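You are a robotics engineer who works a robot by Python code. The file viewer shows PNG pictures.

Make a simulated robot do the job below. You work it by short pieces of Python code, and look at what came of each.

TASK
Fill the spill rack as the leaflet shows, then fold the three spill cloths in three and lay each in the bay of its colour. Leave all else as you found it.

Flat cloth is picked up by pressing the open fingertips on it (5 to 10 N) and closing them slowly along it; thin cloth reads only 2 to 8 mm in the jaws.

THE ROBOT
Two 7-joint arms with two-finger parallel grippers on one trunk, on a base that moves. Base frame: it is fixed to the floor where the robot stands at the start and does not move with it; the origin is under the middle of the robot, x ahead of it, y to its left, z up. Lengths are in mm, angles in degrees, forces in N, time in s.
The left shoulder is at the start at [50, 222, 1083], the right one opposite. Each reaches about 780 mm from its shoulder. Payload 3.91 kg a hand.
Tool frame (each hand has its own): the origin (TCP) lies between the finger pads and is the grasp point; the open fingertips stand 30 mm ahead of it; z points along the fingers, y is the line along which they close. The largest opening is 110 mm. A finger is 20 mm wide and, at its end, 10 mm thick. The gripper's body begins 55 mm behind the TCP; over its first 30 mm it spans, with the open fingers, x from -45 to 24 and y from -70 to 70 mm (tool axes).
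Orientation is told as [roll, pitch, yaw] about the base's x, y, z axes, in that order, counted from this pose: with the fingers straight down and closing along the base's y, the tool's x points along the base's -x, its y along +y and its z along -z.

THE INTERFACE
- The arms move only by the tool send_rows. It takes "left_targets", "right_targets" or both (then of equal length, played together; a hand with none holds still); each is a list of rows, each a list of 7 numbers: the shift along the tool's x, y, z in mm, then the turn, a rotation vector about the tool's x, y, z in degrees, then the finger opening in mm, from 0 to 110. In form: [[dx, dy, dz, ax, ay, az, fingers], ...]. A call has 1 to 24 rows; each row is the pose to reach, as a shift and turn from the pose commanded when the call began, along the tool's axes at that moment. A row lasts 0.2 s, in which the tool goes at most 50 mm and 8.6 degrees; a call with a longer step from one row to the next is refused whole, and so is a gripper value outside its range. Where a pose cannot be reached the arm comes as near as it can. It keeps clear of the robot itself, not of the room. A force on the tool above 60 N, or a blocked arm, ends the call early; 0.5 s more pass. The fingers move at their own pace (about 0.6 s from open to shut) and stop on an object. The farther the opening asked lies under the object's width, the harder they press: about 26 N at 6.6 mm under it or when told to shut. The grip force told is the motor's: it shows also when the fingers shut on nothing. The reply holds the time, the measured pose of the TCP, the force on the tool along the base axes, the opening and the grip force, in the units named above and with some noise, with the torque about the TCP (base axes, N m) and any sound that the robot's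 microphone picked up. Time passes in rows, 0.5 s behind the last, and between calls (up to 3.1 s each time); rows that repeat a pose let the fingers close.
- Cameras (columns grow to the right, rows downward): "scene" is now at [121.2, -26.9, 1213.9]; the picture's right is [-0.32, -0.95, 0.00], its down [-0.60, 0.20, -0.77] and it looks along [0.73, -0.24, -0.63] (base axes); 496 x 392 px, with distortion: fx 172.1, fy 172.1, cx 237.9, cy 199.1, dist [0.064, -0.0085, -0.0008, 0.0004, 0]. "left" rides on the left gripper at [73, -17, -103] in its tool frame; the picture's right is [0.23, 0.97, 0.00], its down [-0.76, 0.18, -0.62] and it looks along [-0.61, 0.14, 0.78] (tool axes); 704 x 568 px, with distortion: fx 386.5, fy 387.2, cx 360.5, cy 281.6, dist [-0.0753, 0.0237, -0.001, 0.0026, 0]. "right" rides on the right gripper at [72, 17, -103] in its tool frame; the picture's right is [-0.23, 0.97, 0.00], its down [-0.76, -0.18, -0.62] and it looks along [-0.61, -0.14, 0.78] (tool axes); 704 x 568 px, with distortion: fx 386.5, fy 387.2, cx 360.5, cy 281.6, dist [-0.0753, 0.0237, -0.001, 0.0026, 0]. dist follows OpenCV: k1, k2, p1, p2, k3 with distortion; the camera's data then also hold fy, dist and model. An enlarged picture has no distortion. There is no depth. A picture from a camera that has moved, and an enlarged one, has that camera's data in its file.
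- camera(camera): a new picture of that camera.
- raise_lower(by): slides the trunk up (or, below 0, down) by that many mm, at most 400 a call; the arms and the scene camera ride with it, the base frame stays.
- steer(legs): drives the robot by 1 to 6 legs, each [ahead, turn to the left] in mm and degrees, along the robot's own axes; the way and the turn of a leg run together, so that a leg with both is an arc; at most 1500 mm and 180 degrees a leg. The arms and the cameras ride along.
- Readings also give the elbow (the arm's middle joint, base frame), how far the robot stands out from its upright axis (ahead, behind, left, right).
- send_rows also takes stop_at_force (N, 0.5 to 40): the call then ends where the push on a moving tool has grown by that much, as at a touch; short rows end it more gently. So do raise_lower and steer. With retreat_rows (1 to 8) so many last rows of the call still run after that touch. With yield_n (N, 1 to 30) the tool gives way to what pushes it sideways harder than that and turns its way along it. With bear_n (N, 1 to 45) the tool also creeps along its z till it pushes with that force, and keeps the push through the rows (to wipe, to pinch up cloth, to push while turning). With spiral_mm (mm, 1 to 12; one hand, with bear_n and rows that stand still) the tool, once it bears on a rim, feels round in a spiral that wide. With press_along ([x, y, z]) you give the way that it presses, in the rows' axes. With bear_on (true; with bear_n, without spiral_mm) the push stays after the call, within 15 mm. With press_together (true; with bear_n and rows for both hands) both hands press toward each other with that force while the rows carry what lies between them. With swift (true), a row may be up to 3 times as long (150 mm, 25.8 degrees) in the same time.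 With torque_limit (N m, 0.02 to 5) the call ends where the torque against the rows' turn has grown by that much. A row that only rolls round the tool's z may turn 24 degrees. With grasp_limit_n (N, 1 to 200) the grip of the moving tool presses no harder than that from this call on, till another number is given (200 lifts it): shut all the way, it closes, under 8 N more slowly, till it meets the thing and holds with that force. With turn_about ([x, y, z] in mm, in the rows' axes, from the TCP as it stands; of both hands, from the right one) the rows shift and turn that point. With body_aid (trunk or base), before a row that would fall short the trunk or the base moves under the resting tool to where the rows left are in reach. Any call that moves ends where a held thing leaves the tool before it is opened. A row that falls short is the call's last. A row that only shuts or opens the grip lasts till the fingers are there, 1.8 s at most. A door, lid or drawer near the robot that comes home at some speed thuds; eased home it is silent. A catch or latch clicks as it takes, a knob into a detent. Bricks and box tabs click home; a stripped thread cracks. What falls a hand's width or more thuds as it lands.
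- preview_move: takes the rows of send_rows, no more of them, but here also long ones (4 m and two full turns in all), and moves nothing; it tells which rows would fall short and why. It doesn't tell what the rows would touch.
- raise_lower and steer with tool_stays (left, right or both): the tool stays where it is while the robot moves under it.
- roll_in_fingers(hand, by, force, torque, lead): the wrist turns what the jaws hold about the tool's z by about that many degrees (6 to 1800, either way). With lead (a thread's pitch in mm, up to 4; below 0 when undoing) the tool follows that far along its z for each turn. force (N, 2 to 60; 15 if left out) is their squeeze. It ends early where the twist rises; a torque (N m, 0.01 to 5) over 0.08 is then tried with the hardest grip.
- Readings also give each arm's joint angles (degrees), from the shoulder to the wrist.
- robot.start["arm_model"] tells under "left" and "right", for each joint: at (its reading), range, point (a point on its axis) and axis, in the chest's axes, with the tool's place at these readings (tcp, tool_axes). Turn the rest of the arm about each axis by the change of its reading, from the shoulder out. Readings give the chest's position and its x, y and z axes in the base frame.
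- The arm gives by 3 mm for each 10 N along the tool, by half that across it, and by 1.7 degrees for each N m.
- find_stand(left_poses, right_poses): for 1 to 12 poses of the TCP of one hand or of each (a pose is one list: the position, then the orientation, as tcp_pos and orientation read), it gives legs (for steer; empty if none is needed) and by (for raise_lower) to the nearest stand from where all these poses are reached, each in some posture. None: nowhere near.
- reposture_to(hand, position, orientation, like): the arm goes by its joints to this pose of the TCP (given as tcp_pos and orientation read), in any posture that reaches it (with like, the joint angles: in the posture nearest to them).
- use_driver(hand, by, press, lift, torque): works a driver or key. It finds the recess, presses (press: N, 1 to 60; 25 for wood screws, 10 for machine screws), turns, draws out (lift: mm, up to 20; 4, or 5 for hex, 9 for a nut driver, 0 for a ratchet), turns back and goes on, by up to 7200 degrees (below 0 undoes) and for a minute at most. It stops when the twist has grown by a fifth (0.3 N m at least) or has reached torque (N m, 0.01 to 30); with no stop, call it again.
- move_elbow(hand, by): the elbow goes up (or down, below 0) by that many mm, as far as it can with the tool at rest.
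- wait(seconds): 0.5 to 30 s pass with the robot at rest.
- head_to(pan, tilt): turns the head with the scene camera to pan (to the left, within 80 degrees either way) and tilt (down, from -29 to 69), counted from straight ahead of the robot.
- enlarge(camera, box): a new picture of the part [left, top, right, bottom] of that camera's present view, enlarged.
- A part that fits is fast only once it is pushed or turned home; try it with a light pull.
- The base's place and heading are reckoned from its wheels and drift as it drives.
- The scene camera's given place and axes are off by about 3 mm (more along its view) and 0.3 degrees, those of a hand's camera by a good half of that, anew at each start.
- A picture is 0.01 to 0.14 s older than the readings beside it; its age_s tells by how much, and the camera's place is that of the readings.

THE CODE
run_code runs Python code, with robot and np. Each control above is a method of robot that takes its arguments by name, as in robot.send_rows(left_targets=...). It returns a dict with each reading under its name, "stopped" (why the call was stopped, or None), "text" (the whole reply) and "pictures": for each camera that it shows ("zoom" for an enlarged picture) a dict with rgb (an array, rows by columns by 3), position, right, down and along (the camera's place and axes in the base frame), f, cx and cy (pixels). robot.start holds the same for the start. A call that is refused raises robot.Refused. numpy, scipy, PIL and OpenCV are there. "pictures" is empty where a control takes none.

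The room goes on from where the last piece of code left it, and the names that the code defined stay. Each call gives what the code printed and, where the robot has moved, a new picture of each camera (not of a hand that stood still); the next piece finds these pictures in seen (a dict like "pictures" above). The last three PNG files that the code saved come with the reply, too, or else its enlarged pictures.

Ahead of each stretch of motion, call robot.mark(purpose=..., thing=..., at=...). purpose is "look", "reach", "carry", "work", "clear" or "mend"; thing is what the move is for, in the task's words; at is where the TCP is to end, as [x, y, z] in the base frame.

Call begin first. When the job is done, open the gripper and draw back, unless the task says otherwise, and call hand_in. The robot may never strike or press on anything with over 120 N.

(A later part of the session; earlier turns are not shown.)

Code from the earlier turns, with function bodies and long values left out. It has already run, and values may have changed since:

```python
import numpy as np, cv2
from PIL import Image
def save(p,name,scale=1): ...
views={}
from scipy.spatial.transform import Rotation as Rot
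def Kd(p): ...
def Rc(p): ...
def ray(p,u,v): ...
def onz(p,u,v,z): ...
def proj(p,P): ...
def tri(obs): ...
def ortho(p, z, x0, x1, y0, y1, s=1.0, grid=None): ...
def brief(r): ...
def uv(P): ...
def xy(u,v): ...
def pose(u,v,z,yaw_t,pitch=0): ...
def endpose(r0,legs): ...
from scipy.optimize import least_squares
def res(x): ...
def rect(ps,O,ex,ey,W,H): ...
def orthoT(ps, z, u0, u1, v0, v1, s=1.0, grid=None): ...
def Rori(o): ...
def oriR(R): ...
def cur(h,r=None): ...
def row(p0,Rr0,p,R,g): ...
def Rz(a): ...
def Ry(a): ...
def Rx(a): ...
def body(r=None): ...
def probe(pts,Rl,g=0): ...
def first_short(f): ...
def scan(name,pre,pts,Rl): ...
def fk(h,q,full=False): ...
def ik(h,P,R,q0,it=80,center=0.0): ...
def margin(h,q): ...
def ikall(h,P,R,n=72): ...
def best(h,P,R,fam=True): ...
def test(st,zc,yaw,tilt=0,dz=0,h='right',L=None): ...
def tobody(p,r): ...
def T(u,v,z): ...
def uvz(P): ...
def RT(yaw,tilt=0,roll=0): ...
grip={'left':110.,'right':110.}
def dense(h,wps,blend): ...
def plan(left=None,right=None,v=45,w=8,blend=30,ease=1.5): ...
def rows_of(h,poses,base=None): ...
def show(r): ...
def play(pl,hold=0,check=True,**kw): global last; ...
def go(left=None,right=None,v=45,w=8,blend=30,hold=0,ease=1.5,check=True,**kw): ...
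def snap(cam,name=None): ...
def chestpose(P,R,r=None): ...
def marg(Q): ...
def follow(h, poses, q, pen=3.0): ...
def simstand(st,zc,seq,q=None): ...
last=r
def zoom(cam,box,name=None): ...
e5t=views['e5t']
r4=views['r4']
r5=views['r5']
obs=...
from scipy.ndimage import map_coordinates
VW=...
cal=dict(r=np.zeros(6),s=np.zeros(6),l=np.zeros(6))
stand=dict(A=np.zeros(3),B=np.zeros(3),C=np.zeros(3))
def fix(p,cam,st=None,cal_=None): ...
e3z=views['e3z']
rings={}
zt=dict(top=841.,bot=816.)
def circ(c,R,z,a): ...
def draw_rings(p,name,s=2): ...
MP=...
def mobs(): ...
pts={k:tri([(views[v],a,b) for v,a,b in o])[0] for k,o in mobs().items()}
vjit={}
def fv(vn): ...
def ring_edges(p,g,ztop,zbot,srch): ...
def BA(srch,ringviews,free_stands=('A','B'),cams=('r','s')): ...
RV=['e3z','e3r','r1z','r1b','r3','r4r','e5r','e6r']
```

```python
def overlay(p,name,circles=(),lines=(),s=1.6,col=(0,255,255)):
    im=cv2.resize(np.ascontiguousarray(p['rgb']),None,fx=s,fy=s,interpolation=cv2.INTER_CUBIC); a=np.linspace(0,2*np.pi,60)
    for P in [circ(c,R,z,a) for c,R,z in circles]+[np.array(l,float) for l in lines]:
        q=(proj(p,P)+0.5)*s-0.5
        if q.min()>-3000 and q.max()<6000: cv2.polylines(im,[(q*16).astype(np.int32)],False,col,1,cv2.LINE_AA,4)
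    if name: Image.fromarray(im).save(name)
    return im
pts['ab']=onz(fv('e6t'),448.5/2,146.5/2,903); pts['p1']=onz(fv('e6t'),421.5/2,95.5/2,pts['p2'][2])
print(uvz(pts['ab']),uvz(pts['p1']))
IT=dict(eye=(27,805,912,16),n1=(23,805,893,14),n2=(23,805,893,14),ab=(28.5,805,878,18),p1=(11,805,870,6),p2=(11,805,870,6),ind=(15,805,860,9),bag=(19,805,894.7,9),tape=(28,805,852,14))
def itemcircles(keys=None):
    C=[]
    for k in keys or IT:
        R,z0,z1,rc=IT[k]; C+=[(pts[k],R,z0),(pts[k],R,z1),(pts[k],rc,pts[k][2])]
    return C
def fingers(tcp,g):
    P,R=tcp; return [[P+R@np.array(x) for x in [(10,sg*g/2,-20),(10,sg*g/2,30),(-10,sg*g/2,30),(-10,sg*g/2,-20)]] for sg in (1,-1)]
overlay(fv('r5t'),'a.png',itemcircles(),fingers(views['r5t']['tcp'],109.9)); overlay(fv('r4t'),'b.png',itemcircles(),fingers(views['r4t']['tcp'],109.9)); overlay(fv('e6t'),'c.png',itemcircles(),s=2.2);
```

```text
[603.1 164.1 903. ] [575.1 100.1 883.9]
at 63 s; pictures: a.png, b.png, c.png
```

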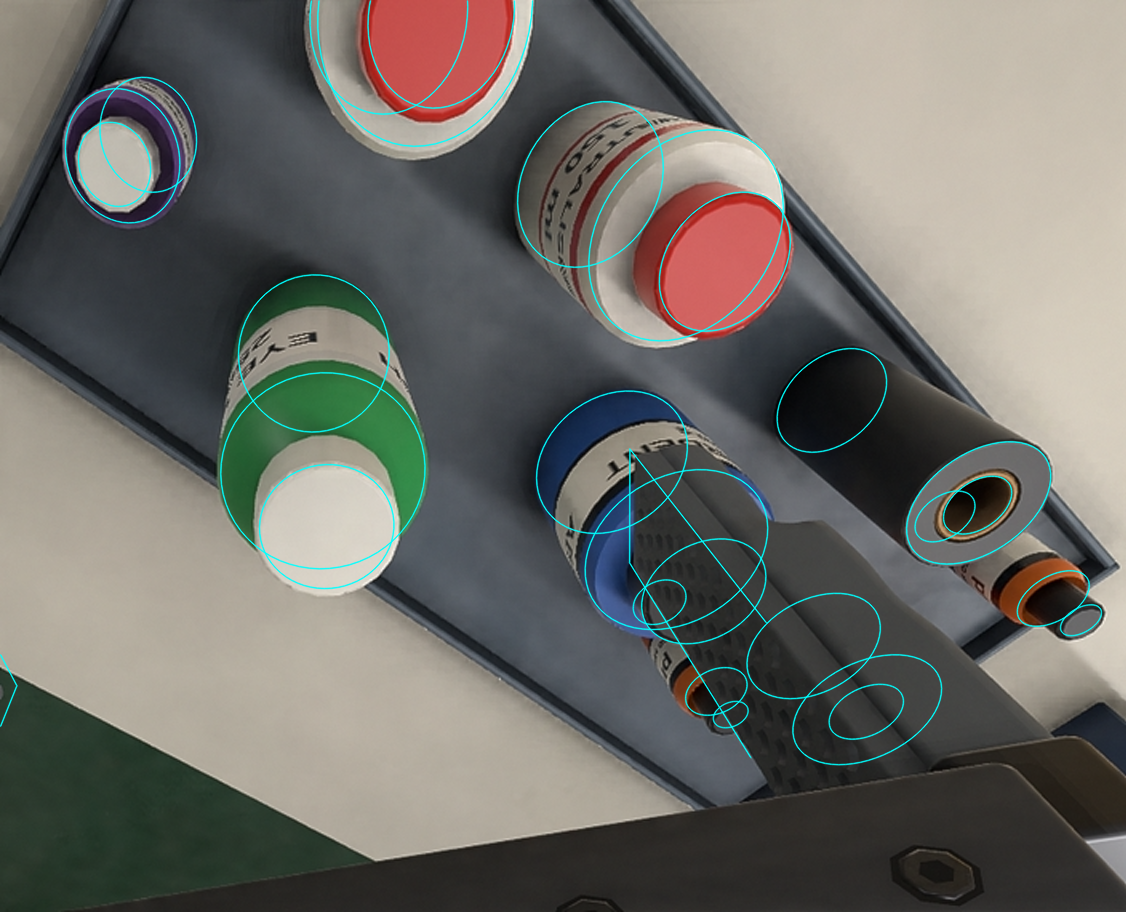

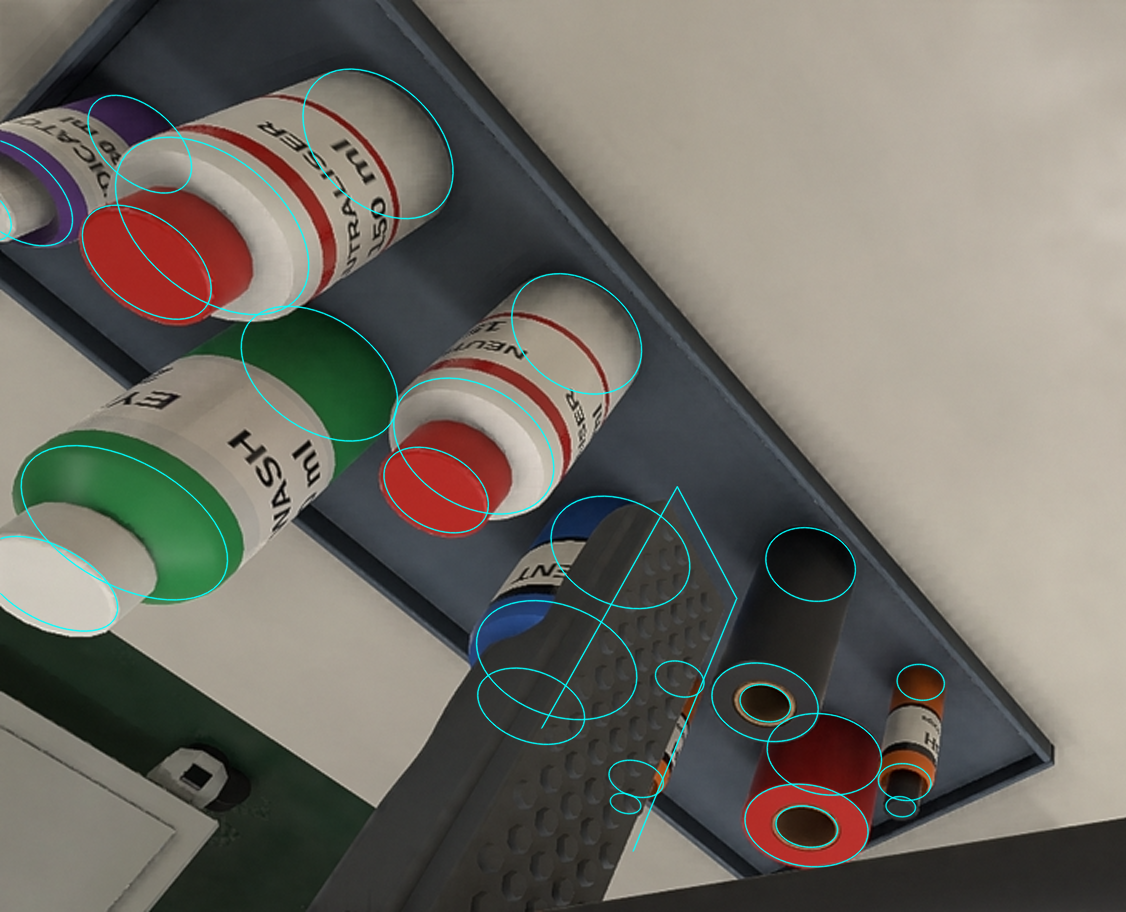

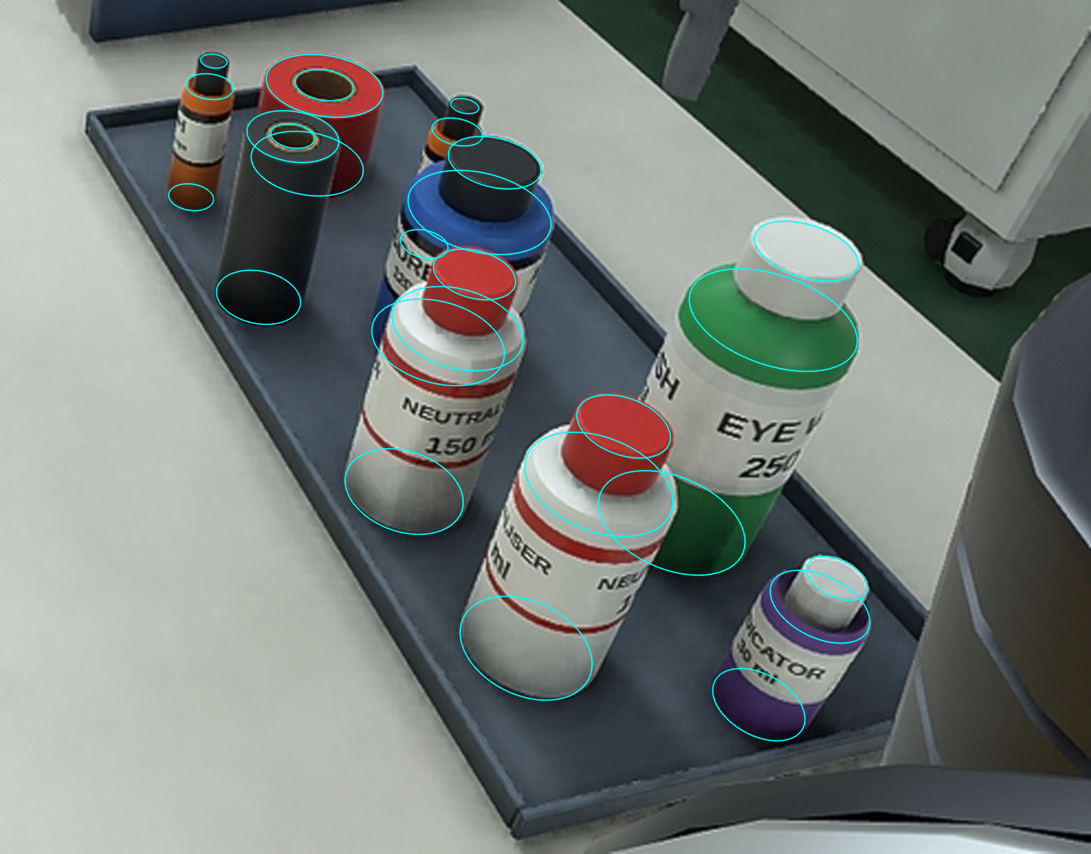

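```python
zoom('right',[170,205,290,302],'fL'); zoom('right',[470,140,590,237],'fR')
for n,f in (('fL','a.png'),('fR','b.png')):
    p=fix(views[n],'r'); p['rgb']=np.clip(255*(p['rgb']/255.)**0.6,0,255).astype(np.uint8)
    overlay(p,f,lines=fingers(views[n]['tcp'],109.9),s=1.3)
P,R=cur('right'); p=views['r5']; print(R.T@(p['position']-P),R.T@Rc(p))
```

```text
[  72.85469703   17.02032356 -103.34631927] [[-0.22758147 -0.76155829 -0.60689168]
 [ 0.97384057 -0.17892371 -0.14056098]
 [-0.00159442 -0.62306213  0.78218632]]
at 63 s; pictures: a.png, b.png
```

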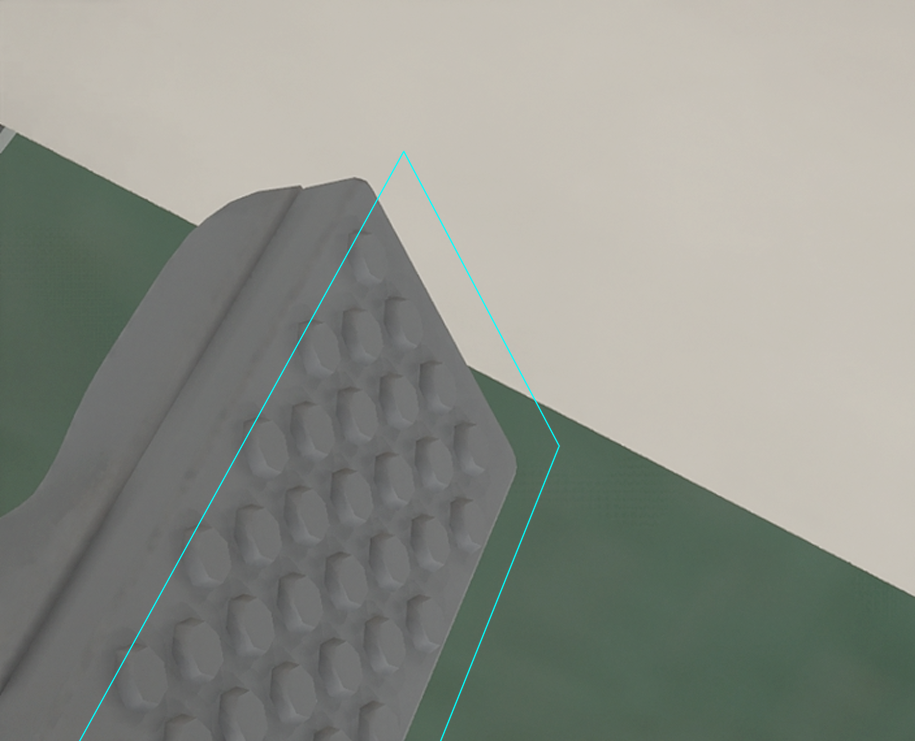

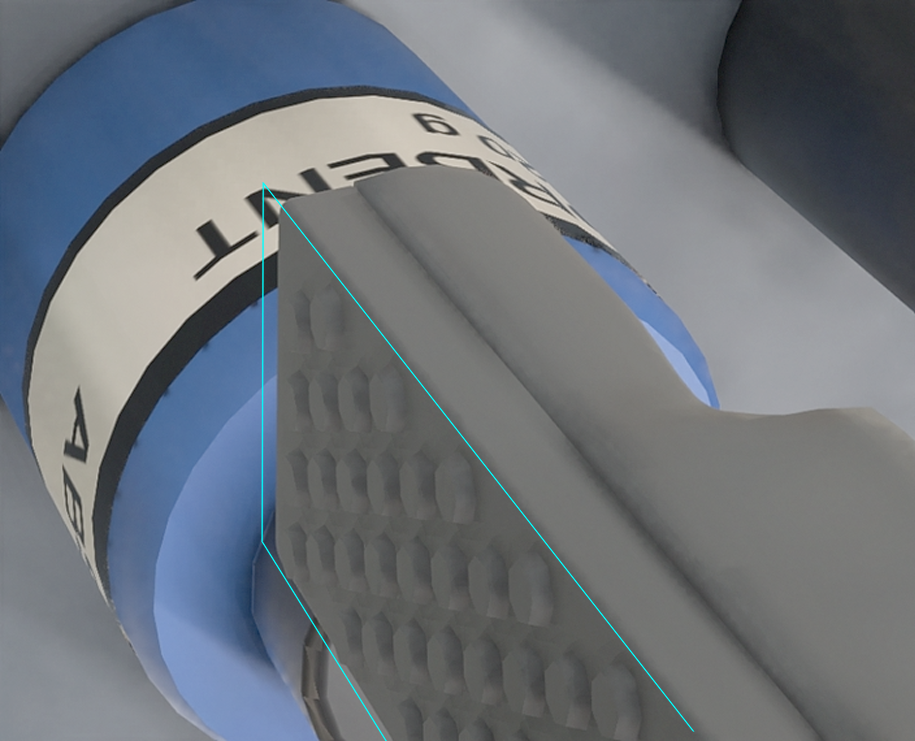

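```python
import inspect
fg={'g':np.array([0.8,30,10.])}
FO=[('fL',-1,1,(362,168)),('fL',-1,-1,(522,466)),('fR',1,1,(280,196)),('fR',1,-1,(277,563))]
def finger_res():
    r=[]
    for n,sy,sx,(a,b) in FO:
        P,R=views[n]['tcp']; d,z,w=fg['g']; X=P+R@np.array([sx*w,sy*(54.95+d),z])
        r.append((proj(fix(views[n],'r'),X)[0]-[(a+.5)/1.3-.5,(b+.5)/1.3-.5])/3.0)
    r.append((fg['g']-[0.8,30,10])/[.7,.5,.4]); return np.concatenate(r)
def BA(srch,ringviews,free_stands=('A','B'),cams=('r','s')):
    O=mobs(); E={}
    for k,o in O.items():
        if k not in pts: pts[k]=tri([(fv(v),a,b) for v,a,b in o])[0]
    for vn in ringviews:
        p=fv(vn)
        for k,g in rings.items():
            e=ring_edges(p,g,zt['top'],zt['bot'],srch)
            if len(e)>5: E[vn,k]=(np.array([x[0][0]=='o' for x in e]),np.array([x[0][1]=='t' for x in e]),np.array([x[1] for x in e]),np.array([x[2] for x in e]),np.array([x[3] for x in e]))
    for vn in VW: vjit.setdefault(vn,np.zeros(6))
    blocks=[(cal,c) for c in cams]+[(stand,s) for s in free_stands]+[(rings,k) for k in rings]+[(pts,k) for k in O]+[(vjit,v) for v in VW]+[(fg,'g')]
    x0=np.concatenate([d[k] for d,k in blocks]+[[zt['top'],zt['bot']]])
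    def unpack(x):
        i=0
        for d,k in blocks: n=len(d[k]); d[k]=x[i:i+n].copy(); i+=n
        zt['top'],zt['bot']=x[i:]
    def res(x):
        unpack(x); F={vn:fv(vn) for vn in VW}; r=[]
        for (vn,k),(o,t,a,m,n) in E.items():
            g=rings[k]; R=np.where(o,g[2],g[3]); P=np.c_[g[0]+R*np.cos(a),g[1]+R*np.sin(a),np.where(t,zt['top'],zt['bot'])]
            r.append(((proj(F[vn],P)-m)*n).sum(1)/1.0)
        for k,o in O.items():
            for vn,a,b in o: r.append((proj(F[vn],pts[k])[0]-[a,b])/0.8)
        r.append(cal['r']/[1.5,1.5,1.5,.17,.17,.17]); r.append(cal['s']/[2.5,2.5,4,.3,.3,.3]); r.append(finger_res())
        for s in free_stands: r.append(stand[s]/[8,8,1])
        for v in VW: r.append(vjit[v]/[.3,.3,.3,.04,.04,.04])
        return np.concatenate(r)
    s=least_squares(res,x0,loss='soft_l1',x_scale=1.0,max_nfev=20); unpack(s.x)
    print('rms',np.sqrt(np.mean(s.fun**2)).round(2),len(s.fun)); return s
def report():
    print({k:v.round(2) for k,v in cal.items()},{k:v.round(2) for k,v in stand.items()},zt,fg,finger_res().round(1))
    print({k:uvz([*g[:2],0])[:2].tolist() for k,g in rings.items()})
    print({k:uvz(X).tolist() for k,X in pts.items()})
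s=BA(1,RV); report()
```

```text
rms 0.32 2375
{'r': array([-0.57, -0.67,  0.82, -0.15,  0.21, -0.02]), 's': array([ 1.55,  0.51,  2.54, -0.3 ,  0.18, -0.14]), 'l': array([0., 0., 0., 0., 0., 0.])} {'A': array([-0.32,  0.53, -0.08]), 'B': array([ 0.4 ,  1.18, -0.06]), 'C': array([0., 0., 0.])} {'top': np.float64(832.5843887089393), 'bot': np.float64(809.4343233854075)} {'g': array([ 1.18944283, 29.85143387, 10.14588782])} [ 0.1  0.3  0.2  0.6 -0.  -0.2 -0.2 -0.8  0.6 -0.3  0.4]
{'eye': [969.3, 37.0], 'n1': [967.3, 135.0], 'n2': [965.3, 233.0], 'ab': [963.3, 331.1], 'p1': [1084.7, 21.4], 'p2': [1083.4, 81.4], 'ind': [1082.1, 146.5]}
{'eye': [566.5, 280.4, 941.4], 'n1': [661.5, 241.6, 917.3], 'bag': [669.6, 117.7, 893.6], 'p2': [671.1, 39.8, 882.8], 'ind': [587.7, 362.5, 873.3], 'tc': [701.1, -29.5, 812.3], 'n2': [654.6, 321.4, 918.3], 'tape': [602.4, 25.9, 850.8], 'bagpeg': [1080.3, 226.0, 858.0], 'FL': [1146.5, -3.2, 810.3], 'FR': [933.7, -9.1, 809.4], 'tapepeg': [1077.6, 322.1, 850.3], 'NL': [1137.5, 379.2, 811.8], 'ab': [603.1, 164.1, 903.0], 'p1': [575.1, 100.1, 883.9]}
at 63 s; pictures: none, as the robot has not moved
```

```python
def at(P,z): return np.array([P[0],P[1],float(z)])
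X=pts['eye']
robot.mark(purpose='reach',thing='eye wash bottle',at=at(X,897).tolist())
r=go(right=[(at(X,985),RT(-130),78),(at(X,897),RT(-130),78)],blend=15,v=35)
print(uvz(at(X,897)))
p=snap('right','g1'); IT['eye']=(28,804,910,16.5)
overlay(fix(p,'r'),'a.png',itemcircles(['eye']),fingers(p['tcp'],r['right_grip_width']),s=1.5);
```

```text
t64.6 | R [567.9, 278.5, 897.7] ori [0.3, -0.2, -130.0] F [-0.3, -0.3, 0.0] g 77.9/0N  ["right joints allow a turn about the tool's z of: [290.0, -40.0]", 'stops so far: 1']
[566.5 280.4 897. ]
at 65 s; pictures: scene, right, a.png
```

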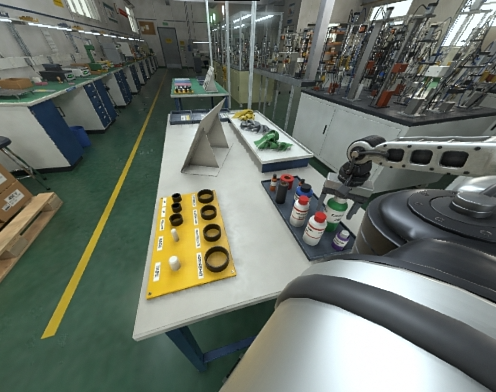

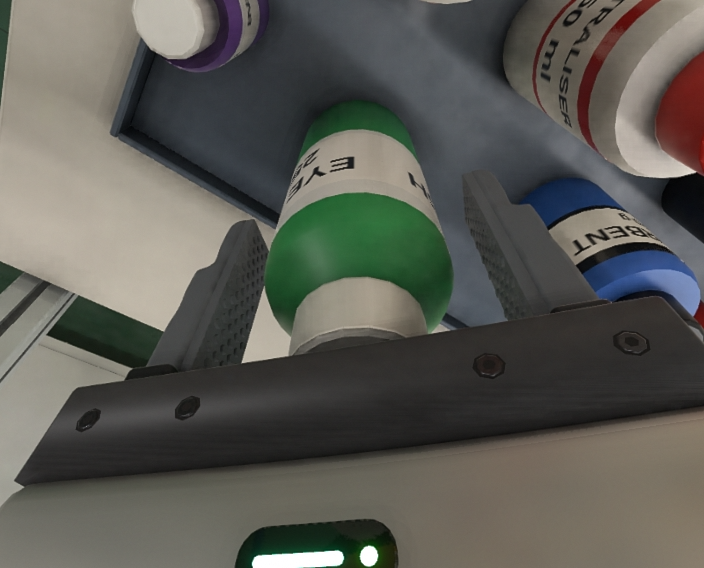

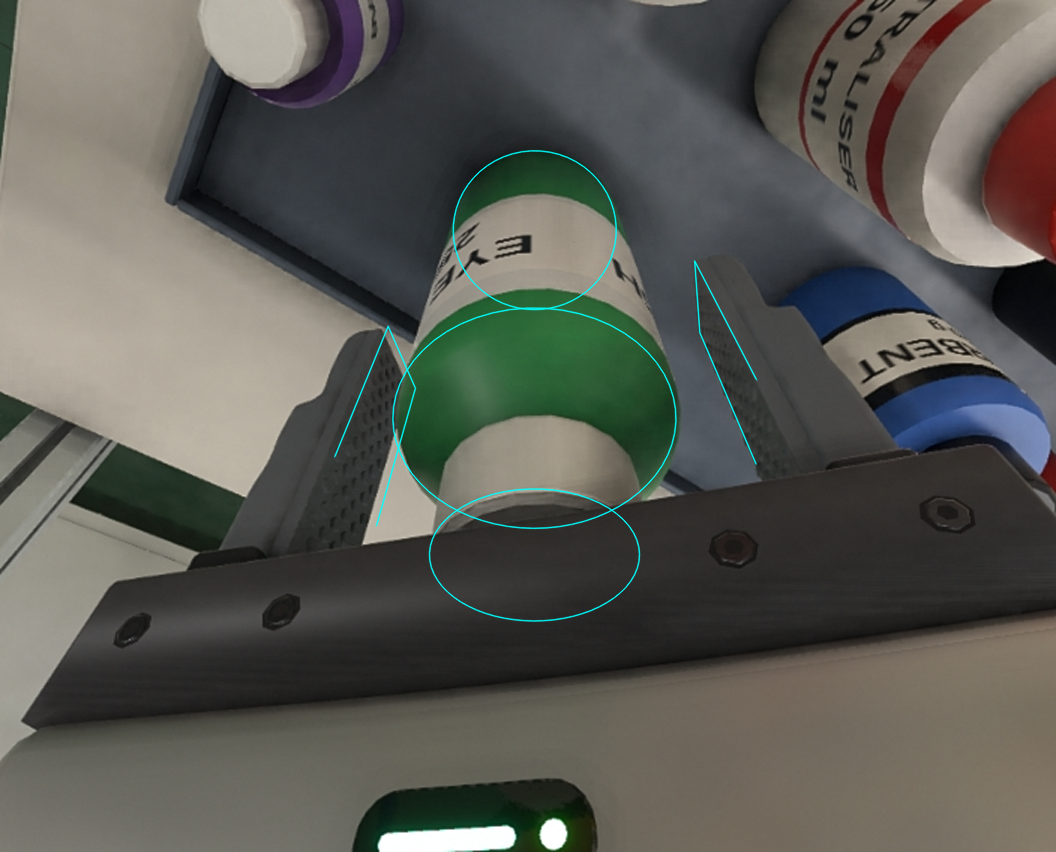

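```python
cmd={'left':None,'right':None}
def close(h,P=None,R=None,g=0,**kw):
    global last
    p0,Rr=cur(h); rw=rows_of(h,[(p0 if P is None else P,Rr if R is None else R,g)])[0]
    rows=[rw]*3 if P is not None else [[0,0,0,0,0,0,g]]
    r=robot.send_rows(**{h+'_targets':rows},**kw); last=r; grip[h]=g; show(r); return r
r=close('right',at(X,897),RT(-130))
snap('right','g1c')
H=rings['eye']
robot.mark(purpose='carry',thing='eye wash bottle',at=at(H,903).tolist())
r=go(right=[(at(X,1030),RT(-130)),(T(720,200,1035),RT(-115)),(at(H,990),RT(-90)),(at(H,945),RT(-90))],blend=[25,80,35])
p=snap('right','g1h'); print(uvz(at(H,945)))
P,R=cur('right')
overlay(fix(p,'r'),'a.png',[(P+R[:,2]*93,28,P[2]-93),(H,H[3],zt['top']),(H,H[2],zt['top'])],s=1.5);
q=proj(fix(snap('scene'),'s'),at(H,850))[0]; z=zoom('scene',[q[0]-42,q[1]-36,q[0]+42,q[1]+30],'g1s')
overlay(fix(z,'s'),'b.png',[(P+R[:,2]*93,28,P[2]-93),(H,H[3],zt['top']),(H,H[2],zt['top'])],s=2);
```

```text
t65.5 | R [566.9, 281.4, 895.6] ori [-0.2, -0.3, -130.4] F [-1.6, -1.1, 3.1] g 55.4/26N  ["right joints allow a turn about the tool's z of: [290.0, -40.0]", 'stops so far: 1']
t69.1 | R [970.4, 38.6, 943.7] ori [-0.0, 0.5, -89.8] F [0.4, -0.1, -2.6] g 55.4/26N  ["right joints allow a turn about the tool's z of: [320.0, -30.0]", 'stops so far: 1']
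[969.3  37.  945. ]
at 69 s; pictures: scene, right, a.png, b.png
```

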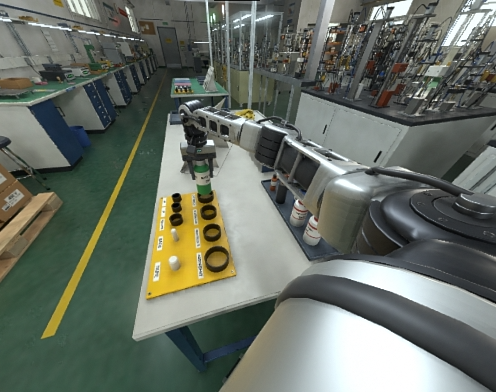

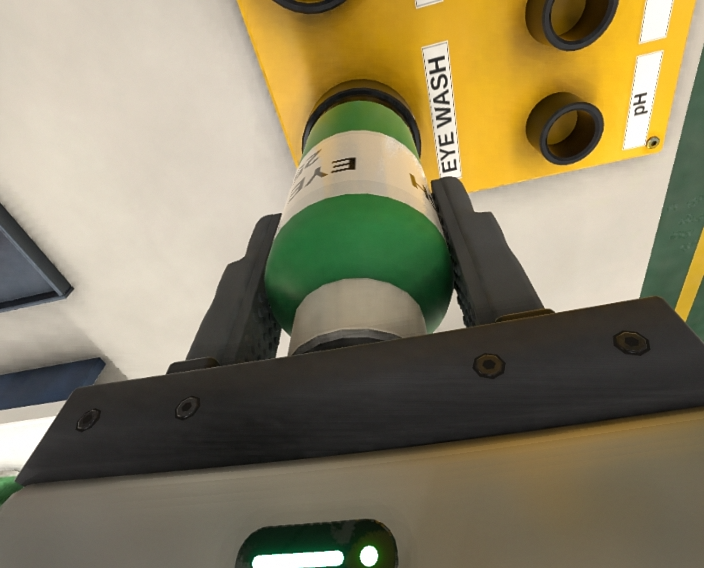

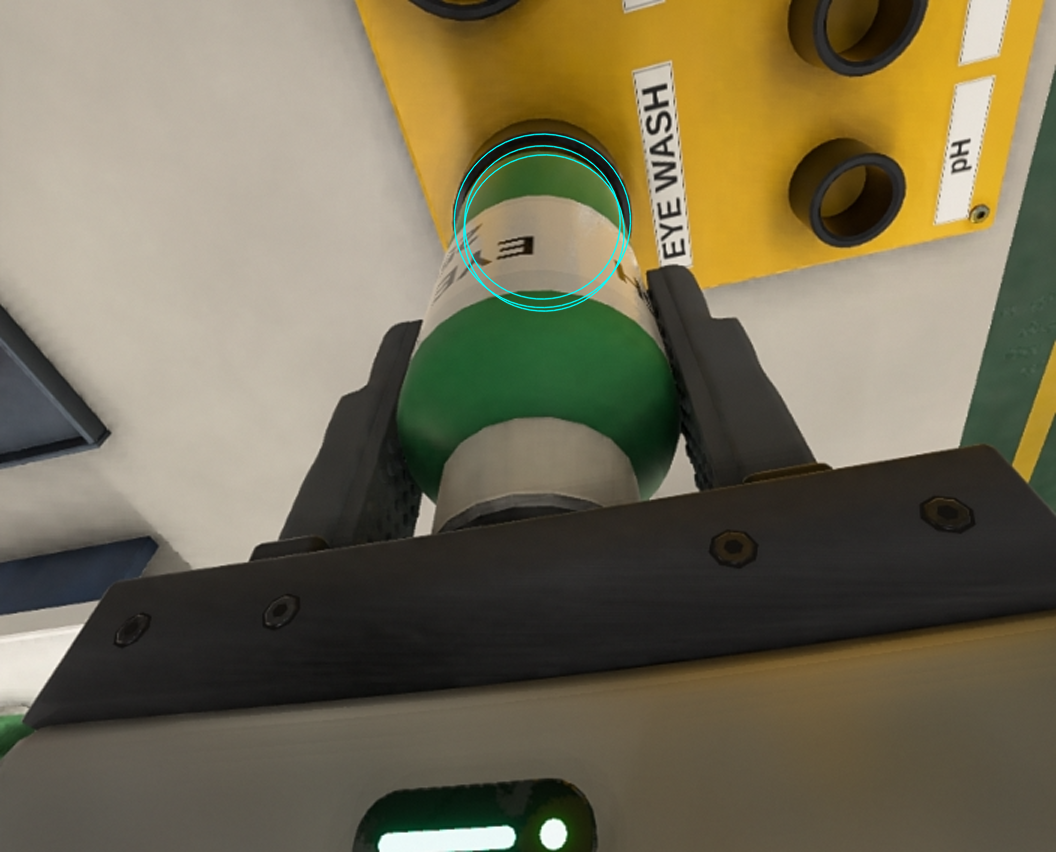

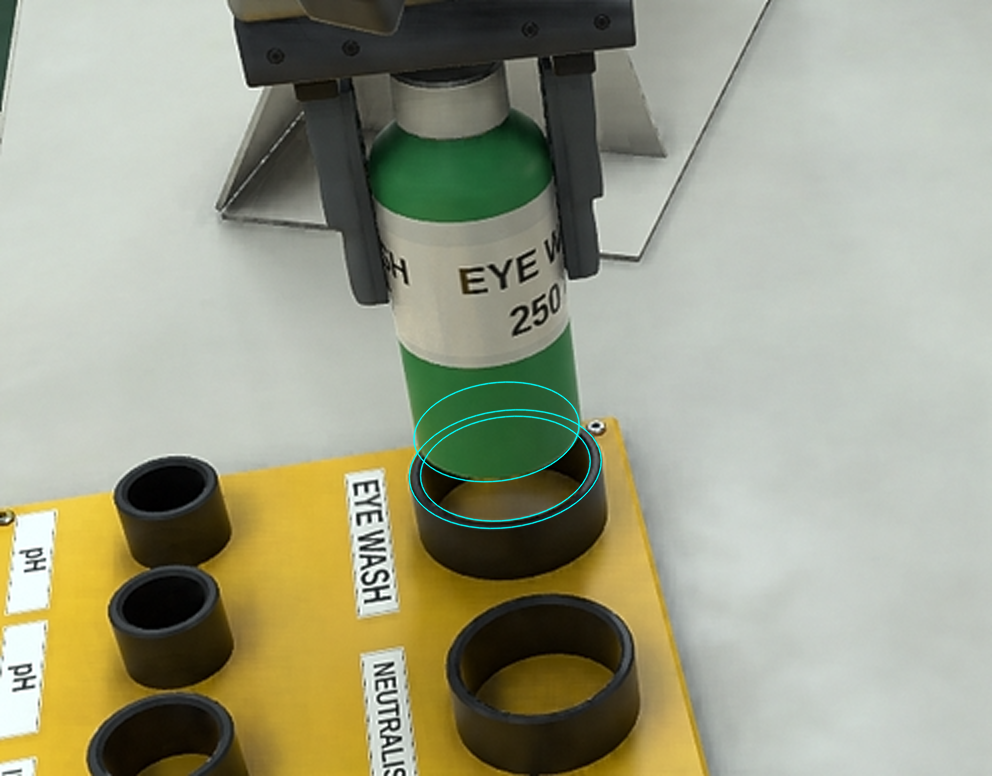

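```python
def insert(H,L,Rt,off=(0,0),zrim=None,zfloor=None,F=6,h='right',tipvec=None):
    # L: length from the TCP to the bottom of the held thing; off: its offset in tool x,y
    global last
    zrim=zrim or zt['top']; zfloor=zfloor or zt['bot']
    d=Rt@(np.array([off[0],off[1],L]) if tipvec is None else tipvec); g=grip[h]
    p0,Rr=cur(h); z0=(p0+Rr@(Rt.T@d))[2]
    zs=[max(zrim+5,(z0+zrim)/2)]+list(np.arange(zrim+3,zfloor-3,-4.5))+[zfloor-3]
    poses=[(at(H,z)-d,Rt,g) for z in zs]
    r=robot.send_rows(**{h+'_targets':rows_of(h,poses)},stop_at_force=F); last=r; show(r)
    p0,Rr=cur(h); b=p0+Rr@(Rt.T@d); print('   bottom',uvz(b),'holder',uvz(at(H,zfloor)))
    return b[2]-zfloor
dz=insert(H,91.6,RT(-90),off=(0.3,0))
```

```text
t72.1 | R [968.9, 35.3, 902.1] ori [-0.3, -0.1, -89.9] F [0.3, 0.2, -2.1] g 55.4/26N stopped in row 9 (right hand): the force on the tool changed by as much as was asked; the commanded pose now lies on the row's line, as far along as the tool got ["right joints allow a turn about the tool's z of: [320.0, -30.0]", 'stops so far: 1', "stopped in row 9 (right hand): the force on the tool changed by as much as was asked; the commanded pose now lies on the row's line, as far along as the tool got"]
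   bottom [968.5  35.4 810.5] holder [969.3  37.  809.4]
at 72 s; pictures: scene, right
```

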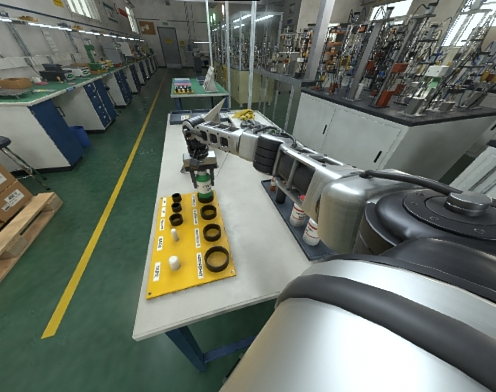

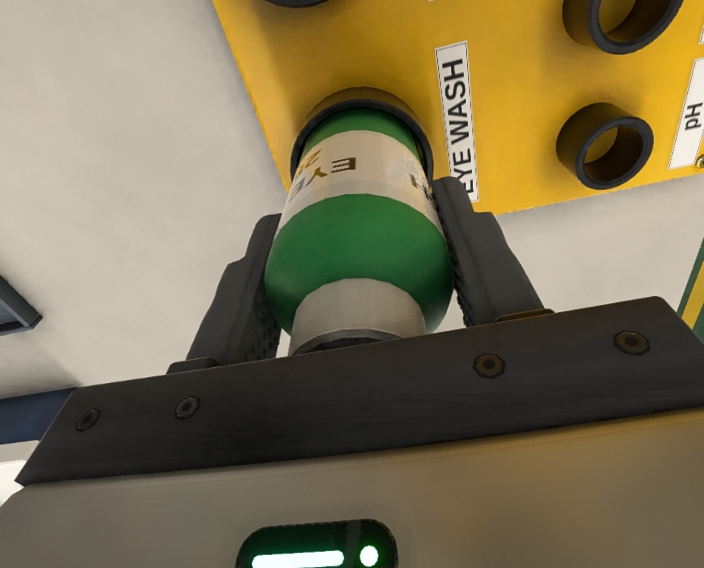

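```python
def release(h,g,up,thing,v=40):
    global last
    p0,Rr=cur(h); tgt=p0+[0,0,up]
    robot.mark(purpose='clear',thing=thing,at=tgt.tolist())
    grip[h]=g; pl=plan(**{h:[(tgt,Rr,g)]},v=v)
    rows=[[0,0,0,0,0,0,g]]+rows_of(h,pl[h])
    r=robot.send_rows(**{h+'_targets':rows}); last=r; show(r); return r
release('right',72,82,'eye wash bottle')
X=pts['n1']
robot.mark(purpose='reach',thing='first neutraliser bottle',at=at(X,875).tolist())
r=go(right=[(at(X,990),RT(-100),70),(at(X,875),RT(-100),70)],blend=35)
p=snap('right','g2'); IT['n1']=IT['n2']=(24,804,890,15)
overlay(fix(p,'r'),'a.png',itemcircles(['n1']),fingers(p['tcp'],r['right_grip_width']),s=1.5); print(uvz(X))
```

```text
t73.8 | R [967.6, 36.7, 985.2] ori [0.4, -0.2, -89.9] F [-0.5, -0.3, -0.1] g 72.3/0N  ["right joints allow a turn about the tool's z of: [310.0, -30.0]", 'stops so far: 1']
t76.7 | R [663.3, 244.0, 875.7] ori [-0.2, 0.0, -100.0] F [0.1, 0.1, -0.3] g 70.3/0N  ["right joints allow a turn about the tool's z of: [300.0, -30.0]", 'stops so far: 1']
[661.5 241.6 917.3]
at 77 s; pictures: scene, right, a.png
```

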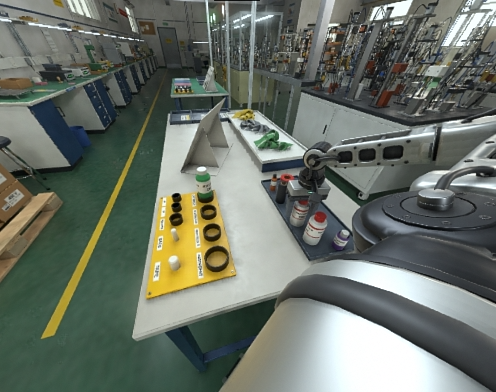

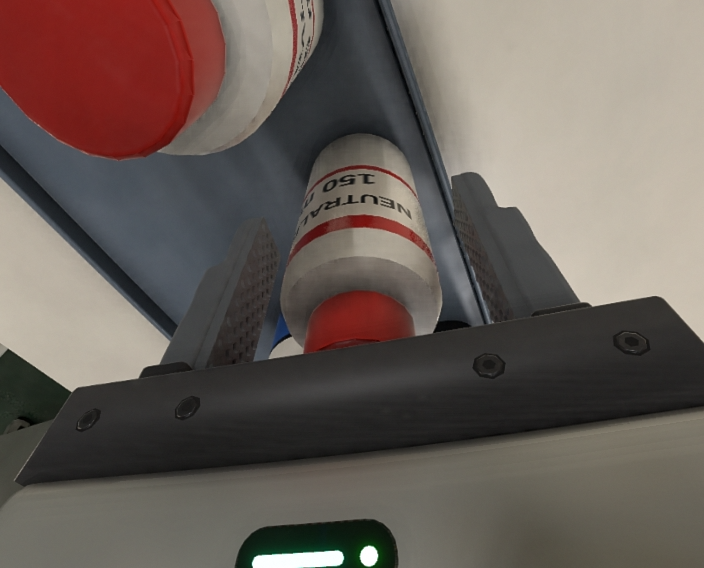

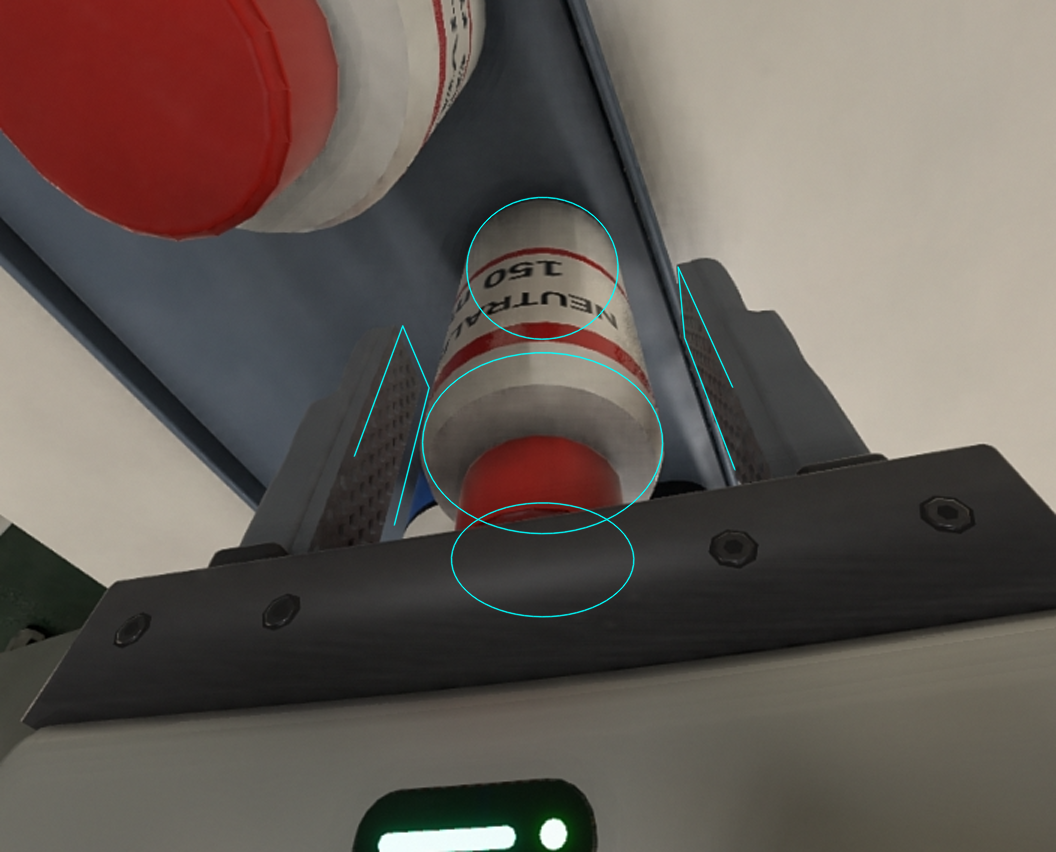

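```python
def held(X,zb=804.3,h='right'):
    P,R=cur(h); d=R.T@(at(X,zb)-P); d[1]=0; print('   in hand',d.round(1)); return d
def viewheld(d,R_,H,name,rim=None):
    p=snap('right',name); P,R=cur('right'); B=P+R@d; print('   bottom',uvz(B),'holder',uvz(at(H,0))[:2])
    C=[(B,R_,B[2])]+(rim or [(H,H[3],zt['top']),(H,H[2],zt['top'])])
    q=proj(fix(p,'r'),B)[0]; z=zoom('right',[max(0,q[0]-110),max(0,q[1]-100),max(0,q[0]-110)+220,max(0,q[1]-100)+178],name+'z')
    a=overlay(fix(z,'r'),None,C,s=1.1)
    q=proj(fix(snap('scene'),'s'),at(H,850))[0]; z=zoom('scene',[q[0]-42,q[1]-36,q[0]+42,q[1]+30],name+'s')
    b=overlay(fix(z,'s'),None,C,s=1.6); n=min(len(a),len(b))
    Image.fromarray(np.hstack([a[:n],b[:n]])).save('a.png')
r=close('right',at(X,875),RT(-100)); d=held(X)
H=rings['n1']
robot.mark(purpose='carry',thing='first neutraliser bottle',at=at(H,881).tolist())
r=go(right=[(at(X,950),RT(-100)),(at(H,950),RT(-90)),(at(H,918),RT(-90))],blend=[35,25])
viewheld(d,24,H,'h2')
```

```text
t77.8 | R [661.2, 239.3, 874.5] ori [-0.2, 0.0, -100.0] F [0.4, 0.2, 1.1] g 47.2/26N  ["right joints allow a turn about the tool's z of: [300.0, -30.0]", 'stops so far: 1']
   in hand [ 2.3  0.  70.2]
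t80.5 | R [967.5, 135.1, 922.2] ori [0.2, 0.0, -89.9] F [0.1, 0.1, -2.5] g 47.2/26N  ["right joints allow a turn about the tool's z of: [290.0, -50.0]", 'stops so far: 1']
   bottom [967.7 137.4 852. ] holder [967.3 135. ]
at 80 s; pictures: scene, right, a.png
```

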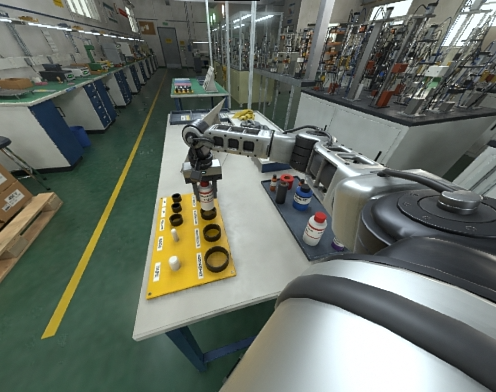

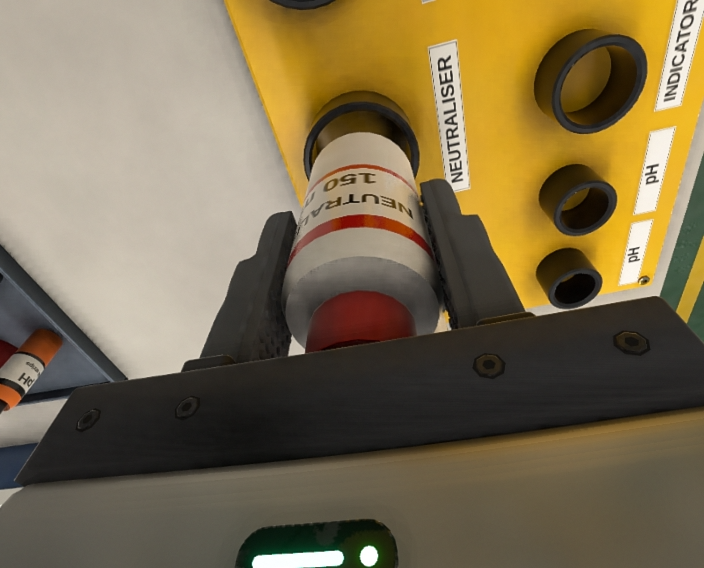

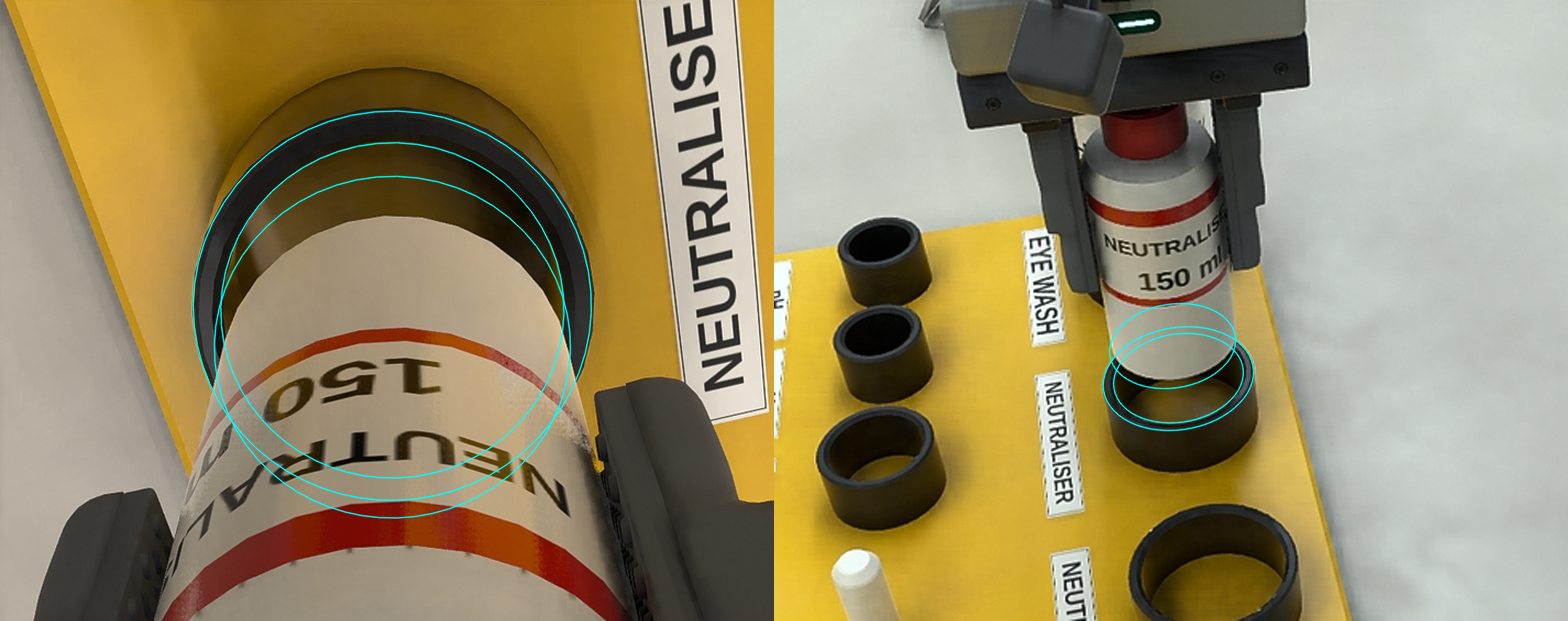

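```python
P,R=views['g2']['tcp']; d=R.T@(at(X,804.3)-P); print(d)
def edge_x(p,d,R_,px):
    # offset along tool x from the pixel row of the near bottom edge
    P,R=p['tcp']; q=fix(p,'r'); xs=np.arange(-10,10,0.05); a=np.linspace(0,2*np.pi,120)
    ys=[proj(q,circ(P+R@np.array([x,0,d[2]]),R_,(P+R@d)[2],a))[:,1].min() for x in xs]
    return float(np.interp(-px,-np.array(ys),xs))
print(edge_x(views['h2z'],d,24,215.5/1.1))
d=np.array([-3.0,0,70.8])
dz=insert(H,None,RT(-90),tipvec=d)
```

```text
[-2.68420992 -1.06619081 71.40415672]
-3.021841945200806
t83.1 | R [966.6, 137.4, 880.2] ori [0.2, 0.0, -89.9] F [0.1, 0.6, -0.1] g 47.2/26N stopped in row 9 (right hand): the force on the tool changed by as much as was asked; the commanded pose now lies on the row's line, as far along as the tool got ["right joints allow a turn about the tool's z of: [290.0, -50.0]", 'stops so far: 1', "stopped in row 9 (right hand): the force on the tool changed by as much as was asked; the commanded pose now lies on the row's line, as far along as the tool got"]
   bottom [966.8 134.4 809.4] holder [967.3 135.  809.4]
at 83 s; pictures: scene, right
```

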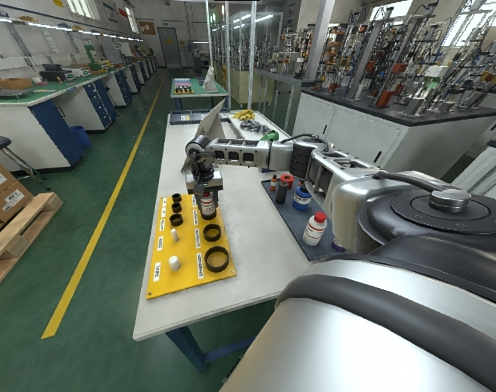

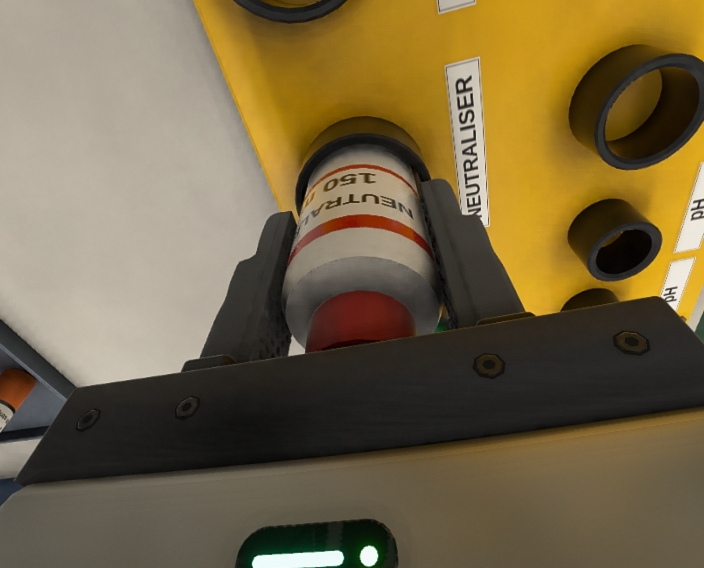

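```python
def pre_d(X,zb=804.3,h='right'):
    P,R=cur(h); d=R.T@(at(X,zb)-P); print('   before closing',d.round(1)); d[1]=0; return d
release('right',66,80,'first neutraliser bottle')
X=pts['n2']
robot.mark(purpose='reach',thing='second neutraliser bottle',at=at(X,875).tolist())
r=go(right=[(T(820,220,970),RT(-90),66),(at(X,975),RT(-93),66),(at(X,875),RT(-93),66)],blend=[80,22])
p=snap('right','g3'); d=pre_d(X)
overlay(fix(p,'r'),'b.png',itemcircles(['n2']),fingers(p['tcp'],r['right_grip_width']),s=1.2);
assert np.linalg.norm(cur('right')[0][:2]-X[:2])<5 and not r['stopped']
r=close('right')
H=rings['n2']; Rt=RT(-90); o=Rt@np.array([d[0],0,0])
robot.mark(purpose='carry',thing='second neutraliser bottle',at=at(H,881).tolist())
r=go(right=[(at(X,945),RT(-93)),(at(H,945)-o,Rt),(at(H,916)-o,Rt)],blend=[30,22])
viewheld(d,24,H,'h3')
```

```text
t84.8 | R [966.6, 137.1, 960.8] ori [0.2, 0.0, -90.0] F [-0.5, -0.1, 0.0] g 66.3/0N  ["right joints allow a turn about the tool's z of: [290.0, -50.0]", 'stops so far: 1']
t87.5 | R [655.9, 323.5, 873.1] ori [-0.3, -0.2, -93.1] F [-0.9, 1.1, 1.2] g 66.3/0N  ["right joints allow a turn about the tool's z of: [310.0, -30.0]", 'stops so far: 1']
   before closing [-1.9 -0.8 68.8]
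t88.5 | R [655.8, 323.5, 873.3] ori [-0.3, -0.2, -93.1] F [-1.2, 0.7, 0.4] g 47.0/26N  ["right joints allow a turn about the tool's z of: [310.0, -30.0]", 'stops so far: 1']
t91.1 | R [963.9, 235.2, 918.5] ori [0.4, 0.1, -90.0] F [0.5, 0.1, -1.6] g 47.0/26N  ["right joints allow a turn about the tool's z of: [270.0, -70.0]", 'stops so far: 1']
   bottom [964.4 233.5 849.7] holder [965.3 233. ]
at 91 s; pictures: scene, right, b.png, a.png
```

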